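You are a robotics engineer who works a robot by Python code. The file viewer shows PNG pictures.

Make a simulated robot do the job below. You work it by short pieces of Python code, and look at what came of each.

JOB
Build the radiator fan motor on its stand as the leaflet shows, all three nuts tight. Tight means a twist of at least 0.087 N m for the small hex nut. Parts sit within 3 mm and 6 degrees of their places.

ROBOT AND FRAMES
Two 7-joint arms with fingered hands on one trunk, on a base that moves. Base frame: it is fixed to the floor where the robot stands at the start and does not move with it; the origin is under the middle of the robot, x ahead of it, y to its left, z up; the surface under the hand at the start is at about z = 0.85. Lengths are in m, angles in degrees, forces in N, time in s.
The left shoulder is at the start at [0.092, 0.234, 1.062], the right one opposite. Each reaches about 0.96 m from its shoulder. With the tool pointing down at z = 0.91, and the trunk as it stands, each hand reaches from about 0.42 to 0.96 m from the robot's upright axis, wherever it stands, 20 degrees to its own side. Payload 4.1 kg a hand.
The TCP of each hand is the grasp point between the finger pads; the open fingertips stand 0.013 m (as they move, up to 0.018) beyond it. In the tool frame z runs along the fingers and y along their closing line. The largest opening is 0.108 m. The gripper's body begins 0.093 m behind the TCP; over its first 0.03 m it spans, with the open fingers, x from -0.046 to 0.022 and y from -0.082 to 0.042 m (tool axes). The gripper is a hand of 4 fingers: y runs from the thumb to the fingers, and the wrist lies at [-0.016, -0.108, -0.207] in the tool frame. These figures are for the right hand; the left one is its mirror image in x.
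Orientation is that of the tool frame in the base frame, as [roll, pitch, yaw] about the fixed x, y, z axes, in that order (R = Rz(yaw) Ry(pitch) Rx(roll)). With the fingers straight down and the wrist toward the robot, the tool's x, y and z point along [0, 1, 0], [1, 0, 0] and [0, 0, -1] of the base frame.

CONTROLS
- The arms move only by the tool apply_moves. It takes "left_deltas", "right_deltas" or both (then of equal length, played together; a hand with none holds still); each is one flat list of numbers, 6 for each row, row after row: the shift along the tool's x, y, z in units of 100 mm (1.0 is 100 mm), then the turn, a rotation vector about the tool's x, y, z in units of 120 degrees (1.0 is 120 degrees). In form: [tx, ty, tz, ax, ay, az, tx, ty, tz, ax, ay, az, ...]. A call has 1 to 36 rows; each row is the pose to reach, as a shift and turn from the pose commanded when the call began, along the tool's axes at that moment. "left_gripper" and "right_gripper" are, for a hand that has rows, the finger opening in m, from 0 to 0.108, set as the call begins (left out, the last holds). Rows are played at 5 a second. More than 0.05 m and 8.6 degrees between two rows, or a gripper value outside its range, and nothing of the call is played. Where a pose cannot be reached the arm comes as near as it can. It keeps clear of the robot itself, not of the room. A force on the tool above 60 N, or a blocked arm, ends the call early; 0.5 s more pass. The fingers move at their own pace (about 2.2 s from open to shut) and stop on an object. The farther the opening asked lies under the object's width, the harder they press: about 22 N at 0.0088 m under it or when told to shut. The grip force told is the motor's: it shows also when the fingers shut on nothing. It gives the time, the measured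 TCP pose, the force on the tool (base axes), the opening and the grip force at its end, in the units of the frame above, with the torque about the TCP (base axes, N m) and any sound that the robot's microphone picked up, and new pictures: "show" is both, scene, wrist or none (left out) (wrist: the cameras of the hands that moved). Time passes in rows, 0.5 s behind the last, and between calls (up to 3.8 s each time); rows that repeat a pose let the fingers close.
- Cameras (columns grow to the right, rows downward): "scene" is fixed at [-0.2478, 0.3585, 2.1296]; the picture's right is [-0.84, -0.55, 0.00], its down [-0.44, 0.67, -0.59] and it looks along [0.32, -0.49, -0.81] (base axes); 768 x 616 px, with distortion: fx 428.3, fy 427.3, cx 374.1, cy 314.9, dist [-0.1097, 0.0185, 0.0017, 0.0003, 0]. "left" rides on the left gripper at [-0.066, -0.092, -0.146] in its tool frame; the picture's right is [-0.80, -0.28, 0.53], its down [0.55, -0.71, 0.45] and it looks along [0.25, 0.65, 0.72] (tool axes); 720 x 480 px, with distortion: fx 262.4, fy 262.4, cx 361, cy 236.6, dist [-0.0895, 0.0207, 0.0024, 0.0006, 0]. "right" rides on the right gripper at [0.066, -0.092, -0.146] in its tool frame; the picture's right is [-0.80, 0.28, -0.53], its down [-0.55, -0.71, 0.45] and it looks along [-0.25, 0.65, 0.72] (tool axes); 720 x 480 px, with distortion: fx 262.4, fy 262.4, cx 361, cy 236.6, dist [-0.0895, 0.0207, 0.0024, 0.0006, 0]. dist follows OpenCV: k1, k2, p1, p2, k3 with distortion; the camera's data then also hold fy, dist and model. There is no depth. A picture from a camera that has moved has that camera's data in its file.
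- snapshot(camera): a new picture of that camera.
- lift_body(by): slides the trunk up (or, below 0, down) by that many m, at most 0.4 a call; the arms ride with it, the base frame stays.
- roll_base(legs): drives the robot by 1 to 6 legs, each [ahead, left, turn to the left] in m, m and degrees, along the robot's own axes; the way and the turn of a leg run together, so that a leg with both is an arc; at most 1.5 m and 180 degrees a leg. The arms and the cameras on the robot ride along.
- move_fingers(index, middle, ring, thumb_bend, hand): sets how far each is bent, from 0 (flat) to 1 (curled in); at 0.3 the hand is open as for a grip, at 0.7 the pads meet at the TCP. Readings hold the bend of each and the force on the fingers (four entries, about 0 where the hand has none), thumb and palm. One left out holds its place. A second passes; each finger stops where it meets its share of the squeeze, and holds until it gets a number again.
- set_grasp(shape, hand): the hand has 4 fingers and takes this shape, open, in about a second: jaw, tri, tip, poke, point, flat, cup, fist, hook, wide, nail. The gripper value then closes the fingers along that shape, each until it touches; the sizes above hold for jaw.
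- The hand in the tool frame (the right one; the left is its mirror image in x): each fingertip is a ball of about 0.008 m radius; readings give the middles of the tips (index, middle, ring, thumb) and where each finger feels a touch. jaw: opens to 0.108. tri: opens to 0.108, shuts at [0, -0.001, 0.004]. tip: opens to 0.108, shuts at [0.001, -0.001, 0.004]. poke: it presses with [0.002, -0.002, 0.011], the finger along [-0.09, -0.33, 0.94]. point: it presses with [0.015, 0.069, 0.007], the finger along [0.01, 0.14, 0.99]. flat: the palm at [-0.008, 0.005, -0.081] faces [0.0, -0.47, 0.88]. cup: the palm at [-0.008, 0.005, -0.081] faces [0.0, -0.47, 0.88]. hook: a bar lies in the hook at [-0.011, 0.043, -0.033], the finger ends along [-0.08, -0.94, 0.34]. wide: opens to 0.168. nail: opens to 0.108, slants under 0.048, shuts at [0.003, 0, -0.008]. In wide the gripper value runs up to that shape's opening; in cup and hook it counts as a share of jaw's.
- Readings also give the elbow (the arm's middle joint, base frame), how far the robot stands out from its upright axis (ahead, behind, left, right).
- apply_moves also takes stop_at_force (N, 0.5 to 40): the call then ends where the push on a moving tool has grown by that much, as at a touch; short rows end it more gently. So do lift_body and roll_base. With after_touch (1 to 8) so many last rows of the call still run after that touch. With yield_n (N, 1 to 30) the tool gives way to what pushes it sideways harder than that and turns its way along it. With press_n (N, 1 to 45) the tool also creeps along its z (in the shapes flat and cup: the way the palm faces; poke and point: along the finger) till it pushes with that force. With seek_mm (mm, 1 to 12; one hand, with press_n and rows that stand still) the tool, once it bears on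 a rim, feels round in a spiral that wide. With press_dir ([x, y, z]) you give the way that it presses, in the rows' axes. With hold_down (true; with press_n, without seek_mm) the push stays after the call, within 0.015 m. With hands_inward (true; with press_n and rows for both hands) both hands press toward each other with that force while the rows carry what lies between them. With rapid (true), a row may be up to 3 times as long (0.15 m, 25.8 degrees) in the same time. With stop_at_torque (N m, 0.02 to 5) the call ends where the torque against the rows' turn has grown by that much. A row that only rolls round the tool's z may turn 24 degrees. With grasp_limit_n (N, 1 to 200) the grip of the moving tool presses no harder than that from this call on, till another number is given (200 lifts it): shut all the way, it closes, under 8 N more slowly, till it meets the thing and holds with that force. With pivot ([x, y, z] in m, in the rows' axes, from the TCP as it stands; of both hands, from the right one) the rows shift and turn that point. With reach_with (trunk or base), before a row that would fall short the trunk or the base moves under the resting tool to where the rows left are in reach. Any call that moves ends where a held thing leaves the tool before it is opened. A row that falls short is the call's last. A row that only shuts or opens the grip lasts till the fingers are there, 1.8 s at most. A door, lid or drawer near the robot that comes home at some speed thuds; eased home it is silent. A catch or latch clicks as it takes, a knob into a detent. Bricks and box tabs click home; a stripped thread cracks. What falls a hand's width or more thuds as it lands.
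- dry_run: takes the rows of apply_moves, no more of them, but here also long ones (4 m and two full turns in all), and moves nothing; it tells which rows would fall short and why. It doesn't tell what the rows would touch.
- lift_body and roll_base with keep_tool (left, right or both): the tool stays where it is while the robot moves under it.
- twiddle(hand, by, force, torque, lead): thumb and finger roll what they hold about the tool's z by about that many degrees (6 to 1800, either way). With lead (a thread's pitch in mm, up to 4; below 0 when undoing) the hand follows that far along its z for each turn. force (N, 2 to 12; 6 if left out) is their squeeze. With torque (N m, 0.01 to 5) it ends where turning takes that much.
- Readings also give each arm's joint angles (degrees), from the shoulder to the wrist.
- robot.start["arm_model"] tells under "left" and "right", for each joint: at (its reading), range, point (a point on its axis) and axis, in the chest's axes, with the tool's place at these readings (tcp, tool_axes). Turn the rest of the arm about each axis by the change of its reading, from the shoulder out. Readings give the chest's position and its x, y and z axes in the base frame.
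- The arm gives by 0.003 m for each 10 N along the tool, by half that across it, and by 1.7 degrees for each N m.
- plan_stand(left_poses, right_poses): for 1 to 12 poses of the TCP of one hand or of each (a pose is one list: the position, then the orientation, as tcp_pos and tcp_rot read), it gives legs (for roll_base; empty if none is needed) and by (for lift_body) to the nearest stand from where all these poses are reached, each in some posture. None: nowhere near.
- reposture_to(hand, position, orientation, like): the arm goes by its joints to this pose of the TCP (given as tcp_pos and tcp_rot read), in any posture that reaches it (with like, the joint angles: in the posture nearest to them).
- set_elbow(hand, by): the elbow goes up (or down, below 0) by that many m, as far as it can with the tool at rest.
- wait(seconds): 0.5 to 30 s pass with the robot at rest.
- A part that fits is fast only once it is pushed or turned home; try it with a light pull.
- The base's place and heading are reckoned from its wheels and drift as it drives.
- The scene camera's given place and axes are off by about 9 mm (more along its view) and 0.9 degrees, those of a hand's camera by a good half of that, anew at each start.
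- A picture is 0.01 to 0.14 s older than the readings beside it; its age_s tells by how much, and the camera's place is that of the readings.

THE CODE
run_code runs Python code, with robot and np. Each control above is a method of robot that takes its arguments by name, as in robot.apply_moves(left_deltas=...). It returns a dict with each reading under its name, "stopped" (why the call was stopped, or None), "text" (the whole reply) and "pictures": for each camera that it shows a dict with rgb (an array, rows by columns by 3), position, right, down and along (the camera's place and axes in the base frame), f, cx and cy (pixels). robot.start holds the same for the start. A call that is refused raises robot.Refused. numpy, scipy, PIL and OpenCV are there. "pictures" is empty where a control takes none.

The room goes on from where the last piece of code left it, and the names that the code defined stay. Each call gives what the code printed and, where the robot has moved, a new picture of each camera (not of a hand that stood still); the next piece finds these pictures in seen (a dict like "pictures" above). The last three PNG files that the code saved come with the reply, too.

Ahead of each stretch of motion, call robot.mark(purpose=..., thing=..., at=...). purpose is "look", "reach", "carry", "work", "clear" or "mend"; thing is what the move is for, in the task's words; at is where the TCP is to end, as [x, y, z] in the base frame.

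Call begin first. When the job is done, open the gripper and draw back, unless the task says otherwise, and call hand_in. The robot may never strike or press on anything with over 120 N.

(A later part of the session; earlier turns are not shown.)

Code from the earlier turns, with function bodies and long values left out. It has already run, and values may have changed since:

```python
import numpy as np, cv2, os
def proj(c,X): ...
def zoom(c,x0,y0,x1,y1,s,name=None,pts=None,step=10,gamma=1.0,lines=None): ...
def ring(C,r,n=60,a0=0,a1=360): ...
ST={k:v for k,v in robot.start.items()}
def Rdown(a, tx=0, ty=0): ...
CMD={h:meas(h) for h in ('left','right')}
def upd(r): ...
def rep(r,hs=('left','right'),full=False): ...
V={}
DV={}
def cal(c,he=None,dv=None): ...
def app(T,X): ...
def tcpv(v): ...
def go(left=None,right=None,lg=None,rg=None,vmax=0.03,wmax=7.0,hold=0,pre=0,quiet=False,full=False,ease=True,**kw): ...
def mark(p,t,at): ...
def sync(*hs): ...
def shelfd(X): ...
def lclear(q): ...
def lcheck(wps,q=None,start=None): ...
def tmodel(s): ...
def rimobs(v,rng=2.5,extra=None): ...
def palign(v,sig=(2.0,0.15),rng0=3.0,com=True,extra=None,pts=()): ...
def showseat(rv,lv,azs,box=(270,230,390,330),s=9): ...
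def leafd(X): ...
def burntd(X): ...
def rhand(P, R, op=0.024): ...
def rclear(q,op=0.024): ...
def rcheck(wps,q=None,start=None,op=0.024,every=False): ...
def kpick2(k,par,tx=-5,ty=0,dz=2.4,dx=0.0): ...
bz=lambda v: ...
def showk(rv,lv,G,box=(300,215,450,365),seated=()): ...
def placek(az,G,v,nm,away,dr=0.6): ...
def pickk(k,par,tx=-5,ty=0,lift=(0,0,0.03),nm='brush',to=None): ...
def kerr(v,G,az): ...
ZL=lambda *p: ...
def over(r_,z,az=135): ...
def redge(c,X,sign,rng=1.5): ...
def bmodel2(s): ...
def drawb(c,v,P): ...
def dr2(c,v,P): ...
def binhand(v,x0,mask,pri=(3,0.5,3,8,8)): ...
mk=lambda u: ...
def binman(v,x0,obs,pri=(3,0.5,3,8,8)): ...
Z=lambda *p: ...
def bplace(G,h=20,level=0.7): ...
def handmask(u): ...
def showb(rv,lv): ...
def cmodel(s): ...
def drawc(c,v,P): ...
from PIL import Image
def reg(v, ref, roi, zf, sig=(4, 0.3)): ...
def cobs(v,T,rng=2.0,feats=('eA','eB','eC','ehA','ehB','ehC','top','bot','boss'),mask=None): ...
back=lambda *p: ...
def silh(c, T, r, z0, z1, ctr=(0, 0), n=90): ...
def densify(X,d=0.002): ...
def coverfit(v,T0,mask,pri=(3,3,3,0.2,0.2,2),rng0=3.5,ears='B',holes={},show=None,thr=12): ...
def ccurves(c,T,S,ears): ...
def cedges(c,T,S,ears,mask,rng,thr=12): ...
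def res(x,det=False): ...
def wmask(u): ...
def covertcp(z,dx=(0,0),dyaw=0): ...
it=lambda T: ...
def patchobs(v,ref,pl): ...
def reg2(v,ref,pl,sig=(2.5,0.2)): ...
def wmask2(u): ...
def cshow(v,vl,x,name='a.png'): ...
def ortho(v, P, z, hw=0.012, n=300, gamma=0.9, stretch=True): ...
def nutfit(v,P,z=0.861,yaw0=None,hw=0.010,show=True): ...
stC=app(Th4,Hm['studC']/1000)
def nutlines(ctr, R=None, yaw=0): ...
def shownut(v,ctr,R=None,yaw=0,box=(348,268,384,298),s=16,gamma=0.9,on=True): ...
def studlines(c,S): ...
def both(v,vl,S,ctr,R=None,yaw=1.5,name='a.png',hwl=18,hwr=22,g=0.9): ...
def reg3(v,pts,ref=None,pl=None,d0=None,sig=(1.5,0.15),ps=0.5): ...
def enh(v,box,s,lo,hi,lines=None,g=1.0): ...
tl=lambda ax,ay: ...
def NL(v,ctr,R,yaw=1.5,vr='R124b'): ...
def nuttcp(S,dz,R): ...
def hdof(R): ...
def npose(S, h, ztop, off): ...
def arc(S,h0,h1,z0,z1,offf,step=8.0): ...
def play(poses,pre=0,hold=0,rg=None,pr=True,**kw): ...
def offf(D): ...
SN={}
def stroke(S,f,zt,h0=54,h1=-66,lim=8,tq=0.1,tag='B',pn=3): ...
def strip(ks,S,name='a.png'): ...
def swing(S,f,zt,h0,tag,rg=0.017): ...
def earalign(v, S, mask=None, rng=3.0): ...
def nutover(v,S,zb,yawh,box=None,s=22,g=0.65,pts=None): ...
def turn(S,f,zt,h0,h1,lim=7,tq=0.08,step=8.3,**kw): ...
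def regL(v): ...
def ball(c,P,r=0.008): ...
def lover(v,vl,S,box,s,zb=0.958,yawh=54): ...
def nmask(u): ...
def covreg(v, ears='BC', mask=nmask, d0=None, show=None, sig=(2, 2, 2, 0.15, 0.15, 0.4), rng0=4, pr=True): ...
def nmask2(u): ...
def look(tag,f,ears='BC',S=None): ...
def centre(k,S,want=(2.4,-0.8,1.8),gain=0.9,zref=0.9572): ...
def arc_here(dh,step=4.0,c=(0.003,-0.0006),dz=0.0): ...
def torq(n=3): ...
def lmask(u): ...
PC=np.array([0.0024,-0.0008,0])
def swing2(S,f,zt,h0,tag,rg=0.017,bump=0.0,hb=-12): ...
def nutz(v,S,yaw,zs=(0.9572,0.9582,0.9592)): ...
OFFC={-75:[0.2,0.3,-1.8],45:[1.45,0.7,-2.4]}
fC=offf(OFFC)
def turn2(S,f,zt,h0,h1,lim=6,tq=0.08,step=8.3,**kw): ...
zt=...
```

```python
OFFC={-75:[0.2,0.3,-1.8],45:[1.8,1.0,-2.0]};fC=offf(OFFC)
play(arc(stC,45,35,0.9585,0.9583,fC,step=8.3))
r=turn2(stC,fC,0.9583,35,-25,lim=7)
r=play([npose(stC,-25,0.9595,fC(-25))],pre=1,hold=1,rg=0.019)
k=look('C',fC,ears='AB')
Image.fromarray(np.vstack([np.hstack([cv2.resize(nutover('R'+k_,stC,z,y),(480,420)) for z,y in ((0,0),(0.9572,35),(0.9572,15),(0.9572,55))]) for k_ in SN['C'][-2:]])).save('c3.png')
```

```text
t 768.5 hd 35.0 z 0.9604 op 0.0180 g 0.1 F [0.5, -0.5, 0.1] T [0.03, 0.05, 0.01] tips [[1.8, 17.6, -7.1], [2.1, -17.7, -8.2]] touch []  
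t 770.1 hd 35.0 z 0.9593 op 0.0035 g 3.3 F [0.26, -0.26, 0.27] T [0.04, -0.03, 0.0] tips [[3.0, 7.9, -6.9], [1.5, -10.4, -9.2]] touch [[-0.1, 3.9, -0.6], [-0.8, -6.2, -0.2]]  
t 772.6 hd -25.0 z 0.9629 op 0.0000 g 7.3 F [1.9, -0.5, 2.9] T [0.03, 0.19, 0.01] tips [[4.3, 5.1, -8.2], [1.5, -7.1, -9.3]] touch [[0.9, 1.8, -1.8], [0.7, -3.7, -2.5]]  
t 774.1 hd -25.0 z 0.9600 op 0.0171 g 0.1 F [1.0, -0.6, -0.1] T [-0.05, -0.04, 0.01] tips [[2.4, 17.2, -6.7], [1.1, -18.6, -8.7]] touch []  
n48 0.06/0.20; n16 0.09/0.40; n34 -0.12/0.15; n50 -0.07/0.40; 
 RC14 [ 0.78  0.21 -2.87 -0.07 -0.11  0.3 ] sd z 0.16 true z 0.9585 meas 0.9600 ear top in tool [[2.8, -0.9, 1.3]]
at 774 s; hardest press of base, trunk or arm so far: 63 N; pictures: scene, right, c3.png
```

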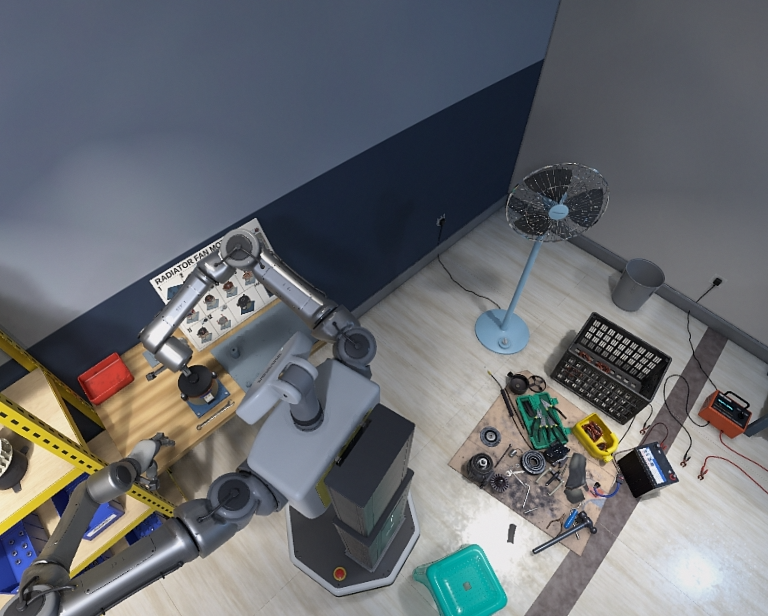

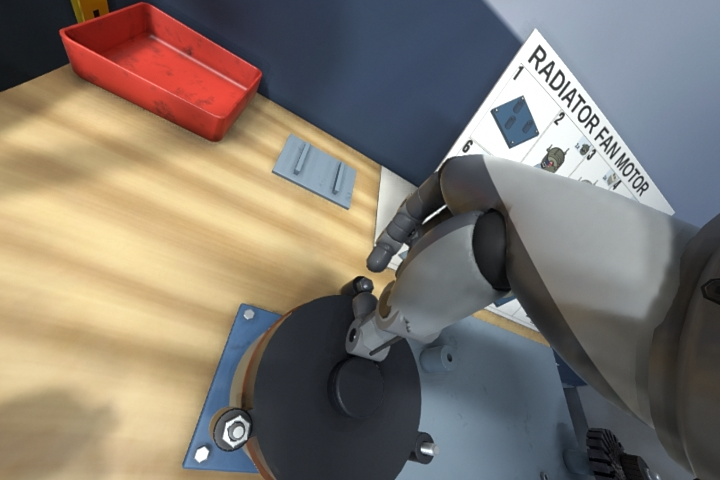

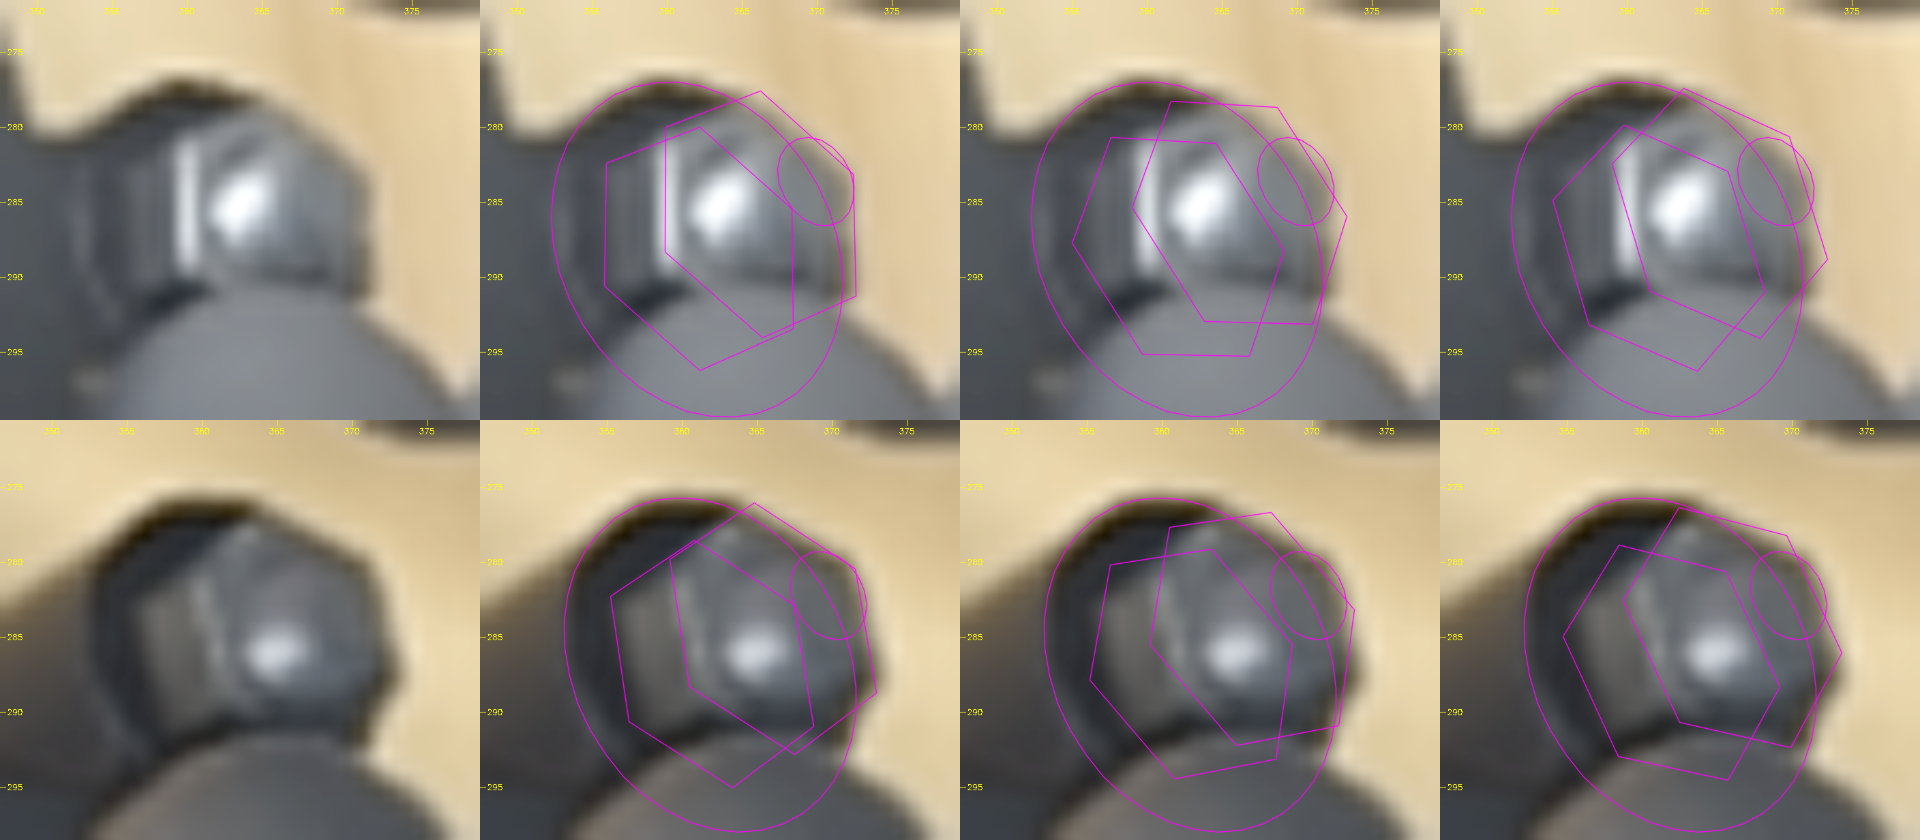

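```python
print(len(V),list(V)[:400:4])
a=zoom(V['RC0'],310,120,460,215,8,step=20)
b=zoom(V['RC11'],400,350,620,480,5,step=20)
Image.fromarray(a).save('d1.png');Image.fromarray(b).save('d2.png')
```

```text
348 ['S0', 'S1', 'L5', 'R2', 'R4', 'R6', 'R8', 'R10', 'R13', 'L17', 'L19', 'L20', 'L22', 'L24', 'L26', 'L28', 'L31', 'L32', 'R34', 'R36r', 'R38', 'R40', 'L41r', 'L43', 'L44r', 'R46r', 'R48r', 'R50', 'L51r', 'L53', 'L55', 'L58', 'L60', 'R63', 'L65', 'L67', 'R68', 'L70', 'L72', 'L74', 'L76', 'L78', 'R81', 'L83', 'R85', 'S86', 'L89', 'R92', 'L94', 'L96', 'R99', 'R101', 'R103', 'R106', 'R108', 'S110', 'R112', 'R115', 'L116', 'L118', 'R121', 'L124', 'L125', 'L127', 'L129', 'L131', 'RB1', 'RB3', 'RB5', 'RB7', 'RB8', 'R134', 'L135', 'LB11', 'LB13', 'LB15', 'LB17', 'L140', 'R144', 'R146', 'RC1', 'RC3', 'RC5', 'RC7', 'RC9', 'RC11', 'RC13']
at 774 s; hardest press of base, trunk or arm so far: 63 N; pictures: d1.png, d2.png
```

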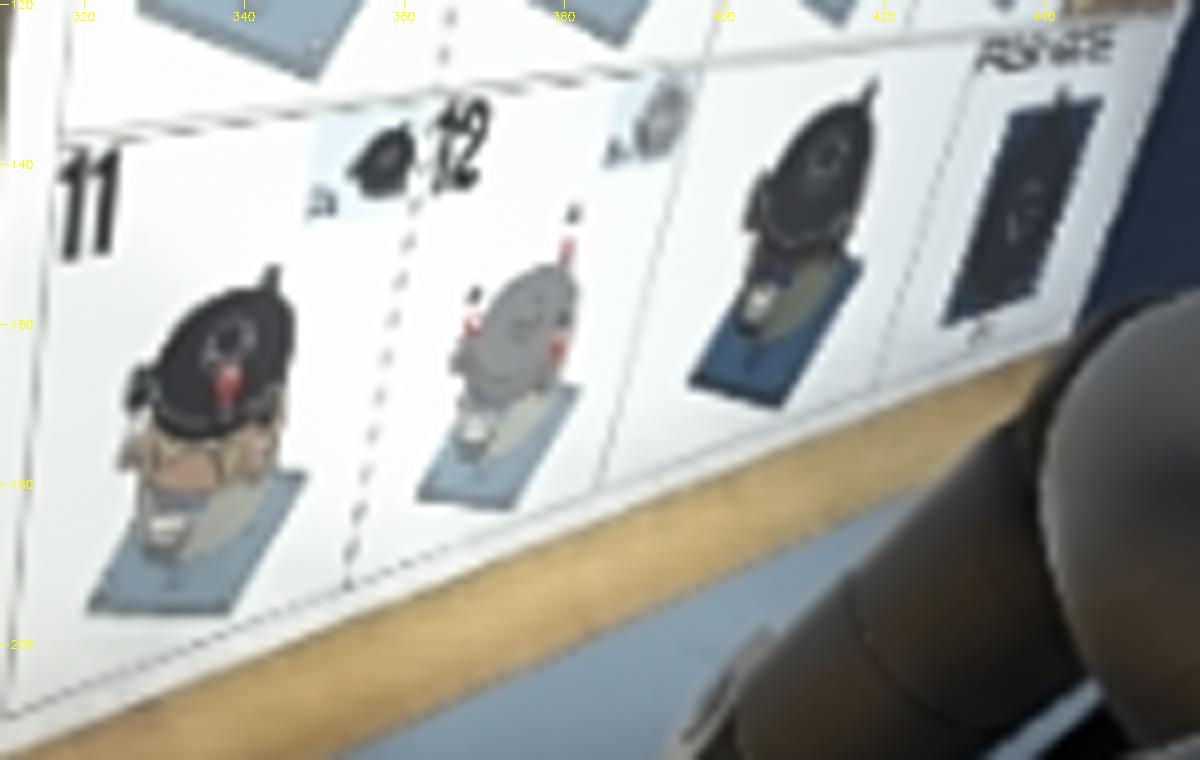

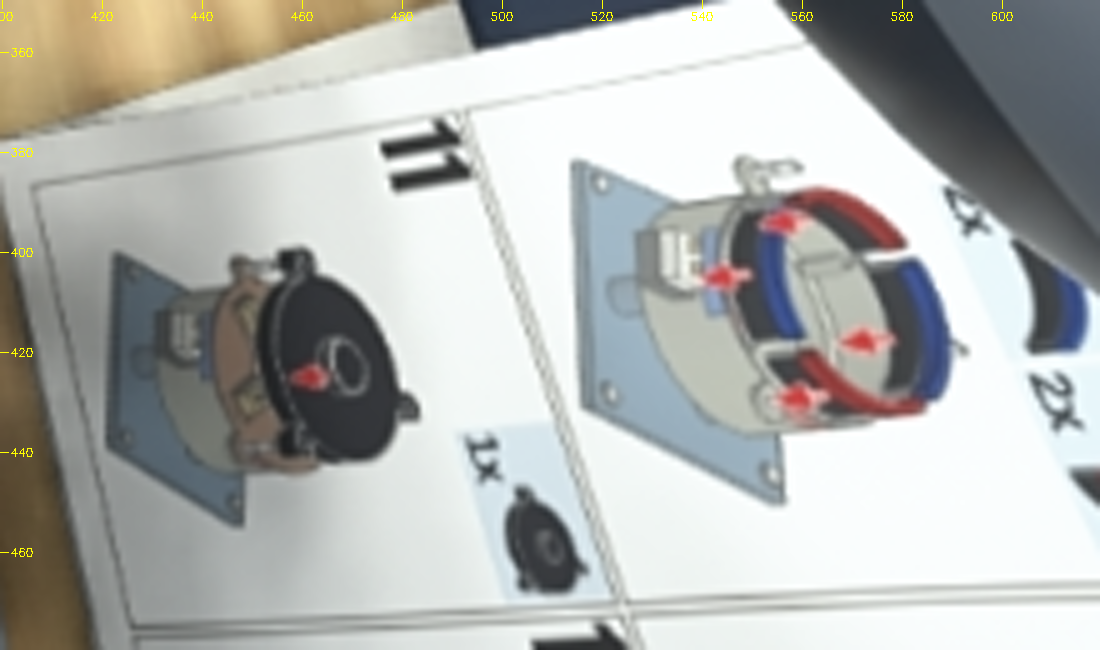

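```python
Wc=np.array([0.477,0.183])
def orth2(v,P,z,ang,hl,hw,ppm=10,gamma=1.0):
    u=np.array([np.cos(np.radians(ang)),np.sin(np.radians(ang))]);w=np.array([-u[1],u[0]])
    a=np.arange(-hl,hl,1/ppm)/1000;b=np.arange(hw,-hw,-1/ppm)/1000
    X=np.zeros((len(b),len(a),3));X[...,:2]=P[:2]+a[None,:,None]*u+b[:,None,None]*w;X[...,2]=z
    q=proj(cal(v),X);im=cv2.remap(V[v]['rgb'],q[...,0].astype(np.float32),q[...,1].astype(np.float32),cv2.INTER_CUBIC)
    im=(255*(im/255.)**gamma).astype(np.uint8)
    for s in range(-(hl//10)*10,hl,10):
        x=int((s+hl)*ppm);cv2.line(im,(x,0),(x,8),(255,0,0),1);cv2.putText(im,str(s),(x-10,20),0,0.4,(255,0,0),1)
    for s in range(-(hw//5)*5,hw,5):
        y=int((hw-s)*ppm);cv2.line(im,(0,y),(8,y),(255,0,0),1);cv2.putText(im,str(s),(10,y+4),0,0.4,(255,0,0),1)
    cv2.putText(im,v,(40,40),0,0.6,(0,0,255),2);return im
Image.fromarray(np.vstack([orth2(v,Wc,0.855,76.4,90,18) for v in ('R145','RC11','R121','RB15')])).save('d3.png')
```

```text
at 774 s; hardest press of base, trunk or arm so far: 63 N; pictures: d3.png
```

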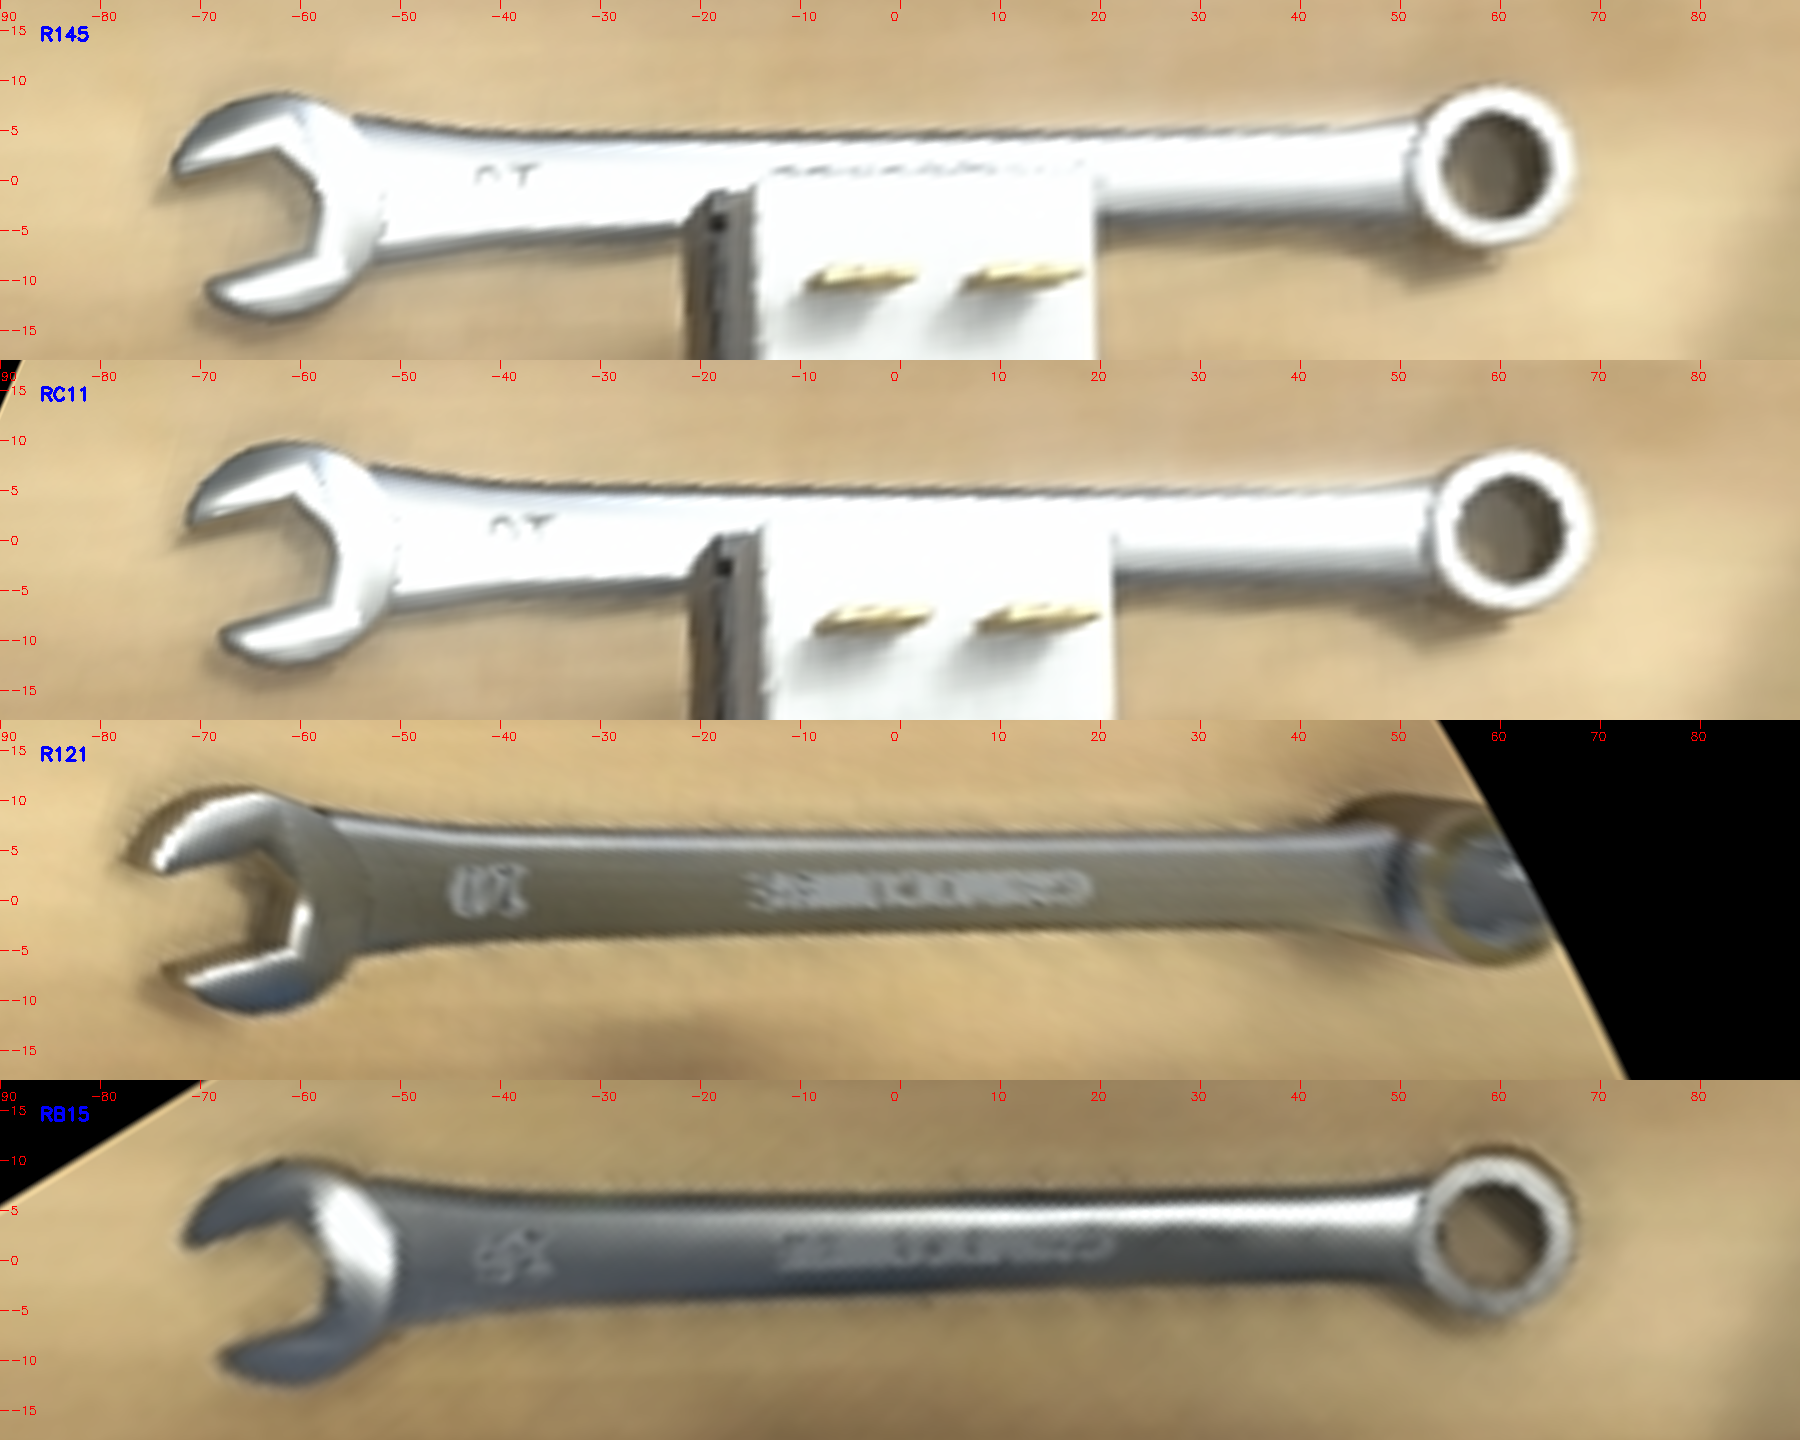

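```python
OFFC={-75:[0.2,0.3,-1.8],45:[1.8,1.0,-2.0]};fC=offf(OFFC)
PCn=PC.copy();PC=np.array([0.001,-0.001,0])
P1=npose(stC,-82,0.985,fC(-82))
q=rcheck([P1,npose(stC,-120,0.968,fC(-82))],op=0.108)
print([ (j['at'],j['range']) for j in robot.start['arm_model']['right']['joints']] if 'joints' in robot.start['arm_model']['right'] else robot.start['arm_model']['right'].keys())
mark('reach','second hex nut: fingertip pinch to tighten it',npose(stC,-82,0.9685,fC(-82))[0])
r=go(right=[npose(stC,-30,0.972,fC(-30)),P1],vmax=0.012,wmax=7.5,rg=0.04)
r=upd(robot.set_grasp(shape='tip',hand='right'));rep(r,('right',),True)
r=go(right=[npose(stC,-82,0.974,fC(-82))],rg=0.02,hold=7,vmax=0.004,full=True)
k=look('C',fC,ears='AB')
```

```text
min clear: hand-leaflet 0.091 arm-leaflet 0.195 burnt 0.309 [ 106.   15. -104.   54.  -63.  111.   -9.]
dict_keys(['at', 'range', 'point', 'axis', 'slides', 'tcp', 'tool_axes'])
t 776.6 stopped: None
  > right joints allow a turn about the tool's z of: [240.0, -140.0]
  > hardest press of base, trunk or arm so far: 63 N
  > stops so far: 1
right [0.6141, 0.1348, 0.9855] [179.8, 0.1, 8.2] F [-0.3, 0.5, -0.8] T [0.0, 0.02, 0.02] open 0.0398 grip 0.1
   meas-cmd mm [-0.6  0.3 -1.3] deg [-0.21  0.07  0.2 ] meanF None touch None
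t 777.5 stopped: None
  > hardest press of base, trunk or arm so far: 63 N
  > stops so far: 1
right [0.614, 0.1352, 0.9858] [179.8, 0.1, 8.3] F [-0.3, 1.1, 0.6] T [-0.01, -0.03, -0.02] open 0.102 grip 0.1
   tips [[-0.0004, 0.0574, 0.0042], [-0.0102, -0.0035, -0.0509], [-0.0267, -0.0085, -0.0597], [-0.0067, -0.0597, 0.0025]] ff [0.0, 0.0, 0.1, 0.1, 0.1, 0.1] bend [0.31, 0.93, 0.95, 0.34] 
   q [113.1, 19.8, -103.5, 71.5, -77.2, 102.0, -33.1] elbow [0.474, -0.0564, 1.3078]
t 780.1 stopped: None
  > right joints allow a turn about the tool's z of: [240.0, -140.0]
  > hardest press of base, trunk or arm so far: 63 N
  > stops so far: 1
right [0.6156, 0.1346, 0.976] [179.8, 0.1, 8.3] F [-0.2, -0.8, -0.6] T [0.0, 0.04, -0.01] open 0.0206 grip 0.1
   tips [[-0.0005, 0.0171, 0.0037], [-0.0088, -0.0038, -0.0509], [-0.0267, -0.0085, -0.0597], [-0.0001, -0.0186, 0.0037]] ff [0.1, 0.1, 0.0, 0.0, 0.0, 0.1] bend [0.63, 0.93, 0.95, 0.62] 
   q [112.3, 19.3, -103.8, 71.2, -77.7, 101.4, -32.8] elbow [0.4768, -0.0547, 1.3026]
   meas-cmd mm [0.9 0.1 0.2] deg [-0.21  0.07  0.3 ] meanF [0.16, -0.04, -0.15] touch None
n50 -0.01/0.35; n43 -0.29/0.37; n6 -0.18/0.05; n28 -0.04/0.41; 
 RC15 [ 1.27  0.86 -1.14  0.   -0.02  0.07] sd z 0.43 true z 0.9747 meas 0.9760 ear top in tool [[-0.1, -0.6, 17.5]]
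at 780 s; hardest press of base, trunk or arm so far: 63 N; pictures: scene, right
```

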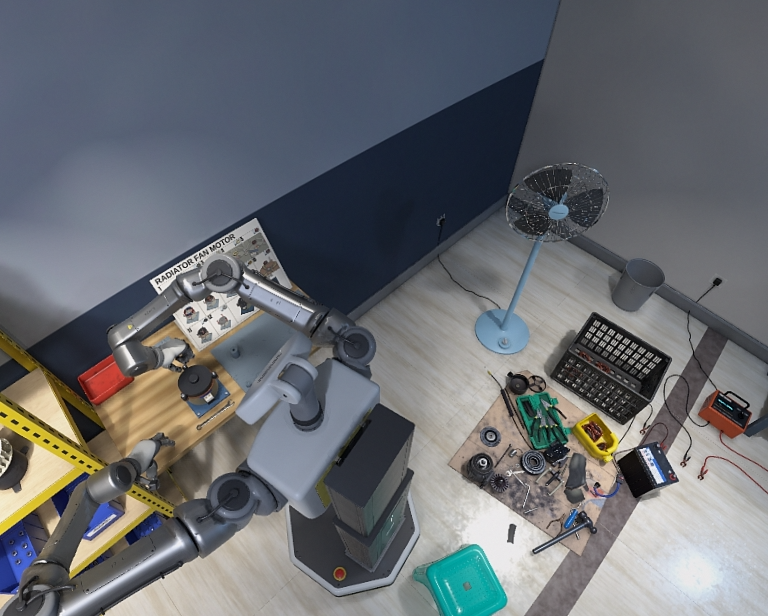

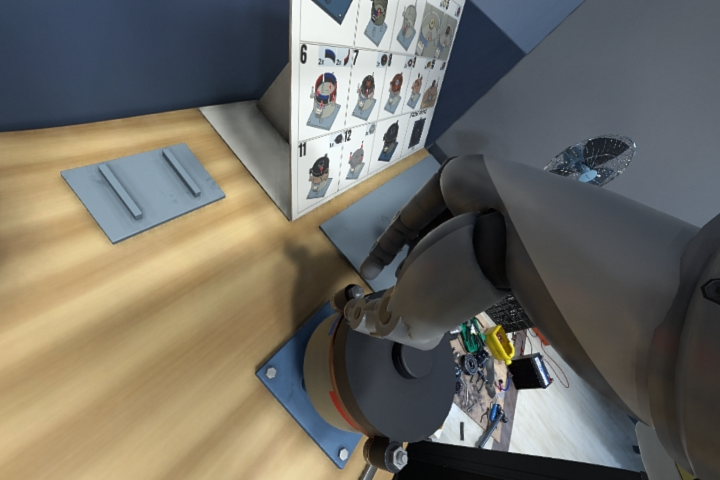

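```python
p,R=CMD['right']
r=go(right=[(p+[0,0,-0.0068]+R@[-0.0004,0,0],R)],vmax=0.003,hold=2,stop_at_force=3,full=True)
k=look('C',fC,ears='AB')
def ballov(v,vt,S,yaw,hw=26,s=12,g=0.6,on=True):
    c=cal(v);T=tcpv(vt);L=[proj(c,X) for X in nutlines(np.r_[S[:2],0.9622],Rdown(yaw),0)][:2]+[proj(c,ring(np.r_[S[:2],0.9572],0.0078,40))]
    for t in np.array(ST['right_fingertips'])[[0,3]]:
        P=app(T,t);d=P-c['position'];d/=np.linalg.norm(d);a=np.cross(d,[0,0,1]);a/=np.linalg.norm(a);b=np.cross(d,a);th=np.linspace(0,2*np.pi,40)
        L.append(proj(c,P+0.008*(np.cos(th)[:,None]*a+np.sin(th)[:,None]*b)))
    u=proj(c,S-[0,0,0.004]).astype(int);return cv2.resize(zoom(V[v],u[0]-hw,u[1]-hw,u[0]+hw,u[1]+hw,s,gamma=g,step=5,lines=L if on else None),(600,600))
Image.fromarray(np.vstack([np.hstack([ballov(c_+k,'R'+k,stC,38,on=o) for o in (False,True)]) for c_ in 'RL'])).save('d4.png')
```

```text
t 781.5 stopped: stopped in row 5 (right hand): the force on the tool changed by as much as was asked; the commanded pose now lies on the row's line, as far along as the tool got
  > right joints allow a turn about the tool's z of: [240.0, -140.0]
  > hardest press of base, trunk or arm so far: 63 N
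  > stops so far: 1
  > stopped in row 5 (right hand): the force on the tool changed by as much as was asked; the commanded pose now lies on the row's line, as far along as the tool got
right [0.6146, 0.1357, 0.9698] [179.8, 0.1, 8.3] F [0.3, 0.6, 0.6] T [0.01, -0.02, -0.02] open 0.0224 grip 0.1
   tips [[0.0011, 0.0178, 0.0033], [-0.009, -0.0034, -0.0502], [-0.0267, -0.0085, -0.0597], [-0.0005, -0.0179, 0.0026]] ff [0.0, 0.0, 0.1, 0.0, 0.0, 0.1] bend [0.62, 0.93, 0.95, 0.62] 
   q [111.9, 19.0, -103.9, 71.3, -77.9, 101.0, -32.4] elbow [0.4765, -0.0519, 1.2968]
   meas-cmd mm [0. 0. 0.] deg [0. 0. 0.] meanF [0.17, 0.09, 4.52] touch None
n51 -0.10/0.43; n39 -0.31/0.35; n5 -0.46/0.33; n29 -0.01/0.28; 
 RC16 [ 0.83  0.97 -0.84  0.02 -0.03  0.01] sd z 0.42 true z 0.9690 meas 0.9698 ear top in tool [[0.2, 0.8, 11.8]]
at 782 s; hardest press of base, trunk or arm so far: 63 N; pictures: scene, right, d4.png
```

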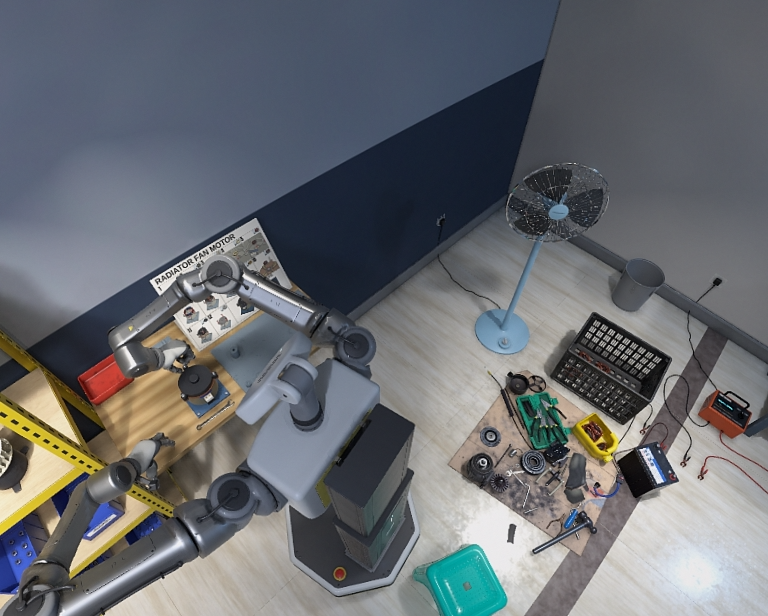

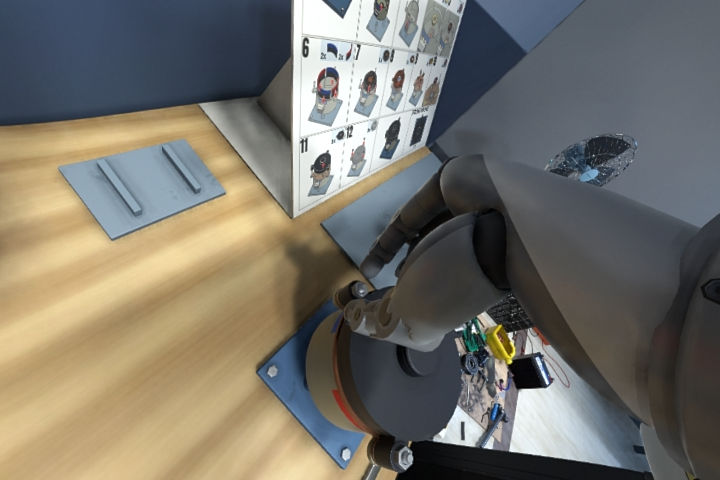

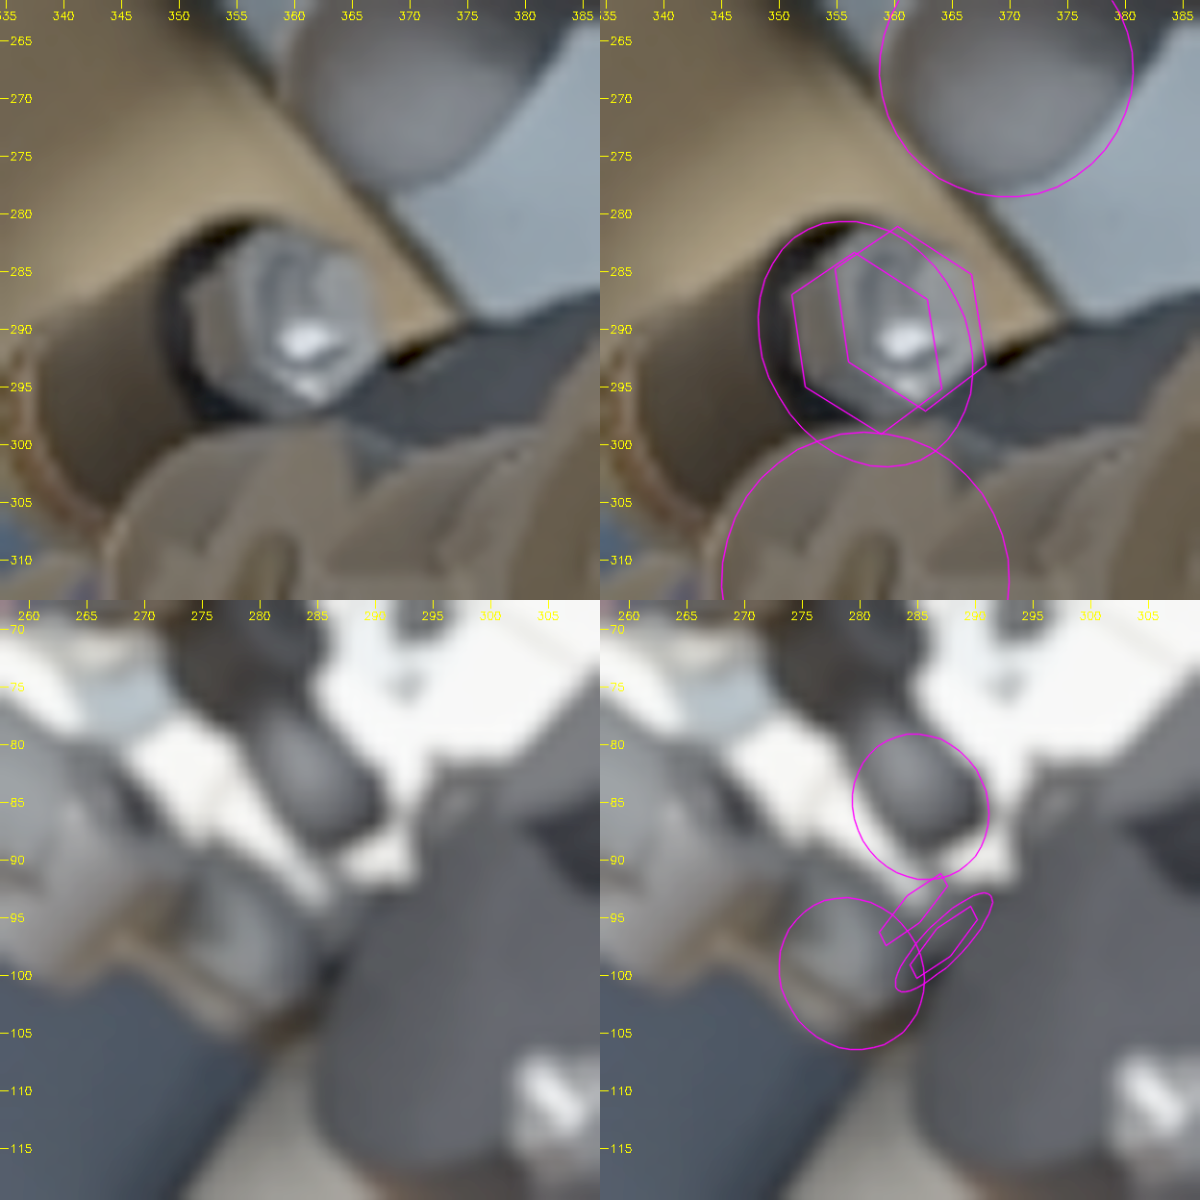

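```python
sync('right')
mark('work','second hex nut: tighten it',CMD['right'][0])
r=play([CMD['right']],hold=3,rg=0,grasp_limit_n=12)
print(r['right_finger forces'])
r=play(arc_here(-10,step=3.4,c=(0.0003,0.0006)),hold=2,stop_at_torque=0.16)
print(r['right_finger forces'])
k=look('C',fC,ears='AB')
Image.fromarray(np.vstack([np.hstack([ballov(c_+k,'R'+k,stC,38,on=o) for o in (False,True)]) for c_ in 'RL'])).save('d5.png')
```

```text
t 783.7 hd -81.8 z 0.9718 op 0.0000 g 7.7 F [0.72, -1.03, 3.6] T [-0.05, -0.04, 0.0] tips [[2.5, 5.7, 4.7], [0.3, -8.2, 2.6]] touch [[2.0, 2.7, 6.7], [1.5, -3.0, 6.4]]  
[10.2, 0.1, 0.0, 0.0, 4.9, 0.0]
t 784.9 hd -91.6 z 0.9720 op 0.0000 g 5.0 F [2.17, -2.79, 6.3] T [0.0, -0.03, 0.01] tips [[2.5, 5.7, 4.7], [0.3, -8.2, 2.6]] touch [[1.4, 1.2, 5.6], [0.1, -4.3, 6.2]]  
[7.8, 0.0, 0.1, 0.1, 4.7, 0.0]
n53 -0.05/0.35; n32 0.00/0.18; n27 -0.16/0.52; 
 RC17 [ 0.67 -0.66  0.1  -0.08  0.03 -0.49] sd z 0.50 true z 0.9701 meas 0.9720 ear top in tool [[0.3, -2.0, 12.9]]
at 785 s; hardest press of base, trunk or arm so far: 63 N; pictures: scene, right, d5.png
```

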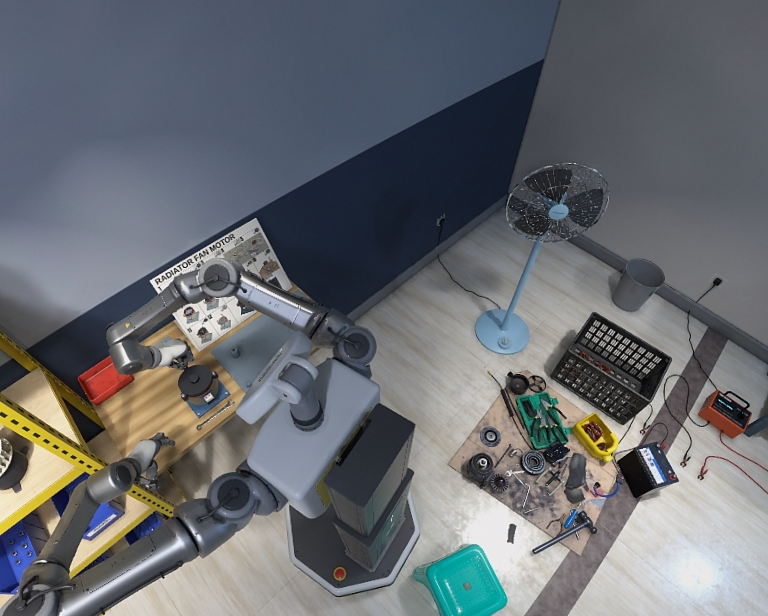

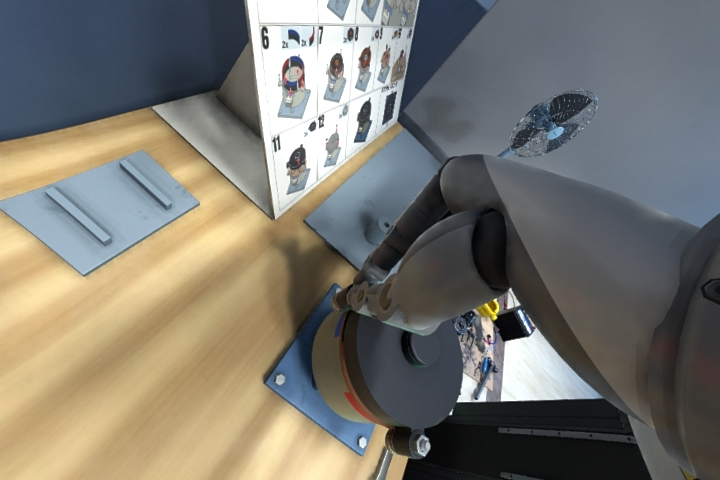

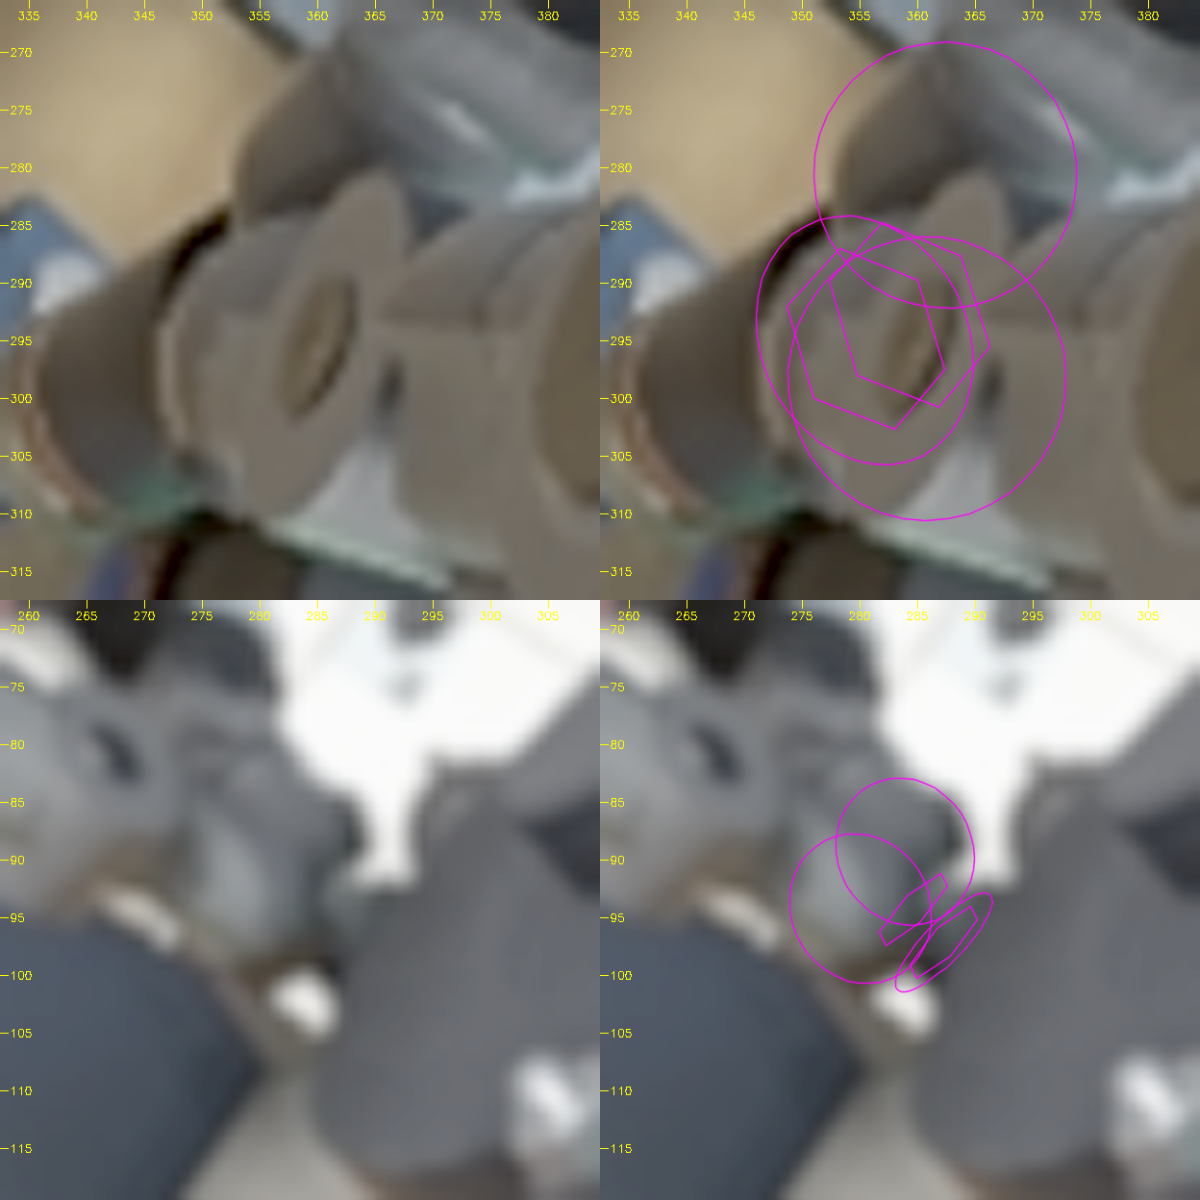

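```python
PC=PCn.copy();OFFC={-115:[0.4,0.2,-1.4],-82:[0.8,0.5,-1.4],-25:[0.8,0.3,-2.2],45:[1.8,1.0,-2.0]};fC=offf(OFFC)
mark('mend','second hex nut: grip anew with the nails',npose(stC,-82,0.9585,fC(-82))[0])
r=play([npose(stC,-88,0.973,fC(-82)),npose(stC,-82,0.976,fC(-82))],pre=2,rg=0.024)
r=upd(robot.set_grasp(shape='nail',hand='right'))
r=go(right=[npose(stC,-82,0.966,fC(-82))],rg=0.019,pre=6,hold=1,vmax=0.004)
r=go(right=[npose(stC,-82,0.9592,fC(-82))],hold=1,vmax=0.003,full=True)
k=look('C',fC,ears='AB')
def nuty(k_,S,ys,z=0.9572,cam='R'): return np.hstack([cv2.resize(nutover(cam+k_,S,z_,y),(480,420)) for z_,y in [(0,0)]+[(z,y) for y in ys]])
Image.fromarray(np.vstack([nuty('C16',stC,(28,38,48)),nuty(k,stC,(28,38,48))])).save('d6.png')
```

```text
t 788.0 hd -82.1 z 0.9775 op 0.0238 g 0.1 F [-0.5, -0.2, 0.5] T [0.0, 0.02, 0.02] tips [[-0.3, 18.8, 3.9], [-1.7, -20.0, 3.0]] touch []  
t 793.5 stopped: None
  > right joints allow a turn about the tool's z of: [240.0, -140.0]
  > hardest press of base, trunk or arm so far: 63 N
  > stops so far: 1
right [0.6136, 0.1338, 0.968] [179.8, -0.1, 7.8] F [0.3, 0.0, 0.7] T [0.01, -0.02, 0.01] open 0.02 grip 0.1
   meas-cmd mm [ 0.9 -0.5  0.6] deg [-0.18 -0.13 -0.2 ] meanF None touch None
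t 794.4 stopped: None
  > right joints allow a turn about the tool's z of: [240.0, -140.0]
  > hardest press of base, trunk or arm so far: 63 N
  > stops so far: 1
right [0.6137, 0.1338, 0.9618] [179.8, -0.1, 7.8] F [0.5, 1.0, 0.4] T [0.01, 0.02, 0.02] open 0.02 grip 0.0
   tips [[0.0019, 0.0172, -0.0084], [-0.0089, -0.0037, -0.0515], [-0.0275, -0.008, -0.059], [0.001, -0.0182, -0.0091]] ff [0.0, 0.0, 0.0, 0.0, 0.1, 0.0] bend [0.71, 0.93, 0.95, 0.3] 
   q [113.0, 18.4, -107.2, 71.9, -75.6, 98.3, -31.6] elbow [0.4725, -0.0475, 1.3022]
   meas-cmd mm [ 1.  -0.5  1.2] deg [-0.18 -0.13 -0.2 ] meanF None touch None
n56 -0.01/0.28; n36 -0.38/0.29; n5 -0.58/0.47; n29 -0.03/0.42; 
 RC18 [ 1.32  0.88 -1.04  0.08 -0.07 -0.47] sd z 0.42 true z 0.9596 meas 0.9618 ear top in tool [[1.8, -0.5, 2.4]]
at 794 s; hardest press of base, trunk or arm so far: 63 N; pictures: scene, right, d6.png
```

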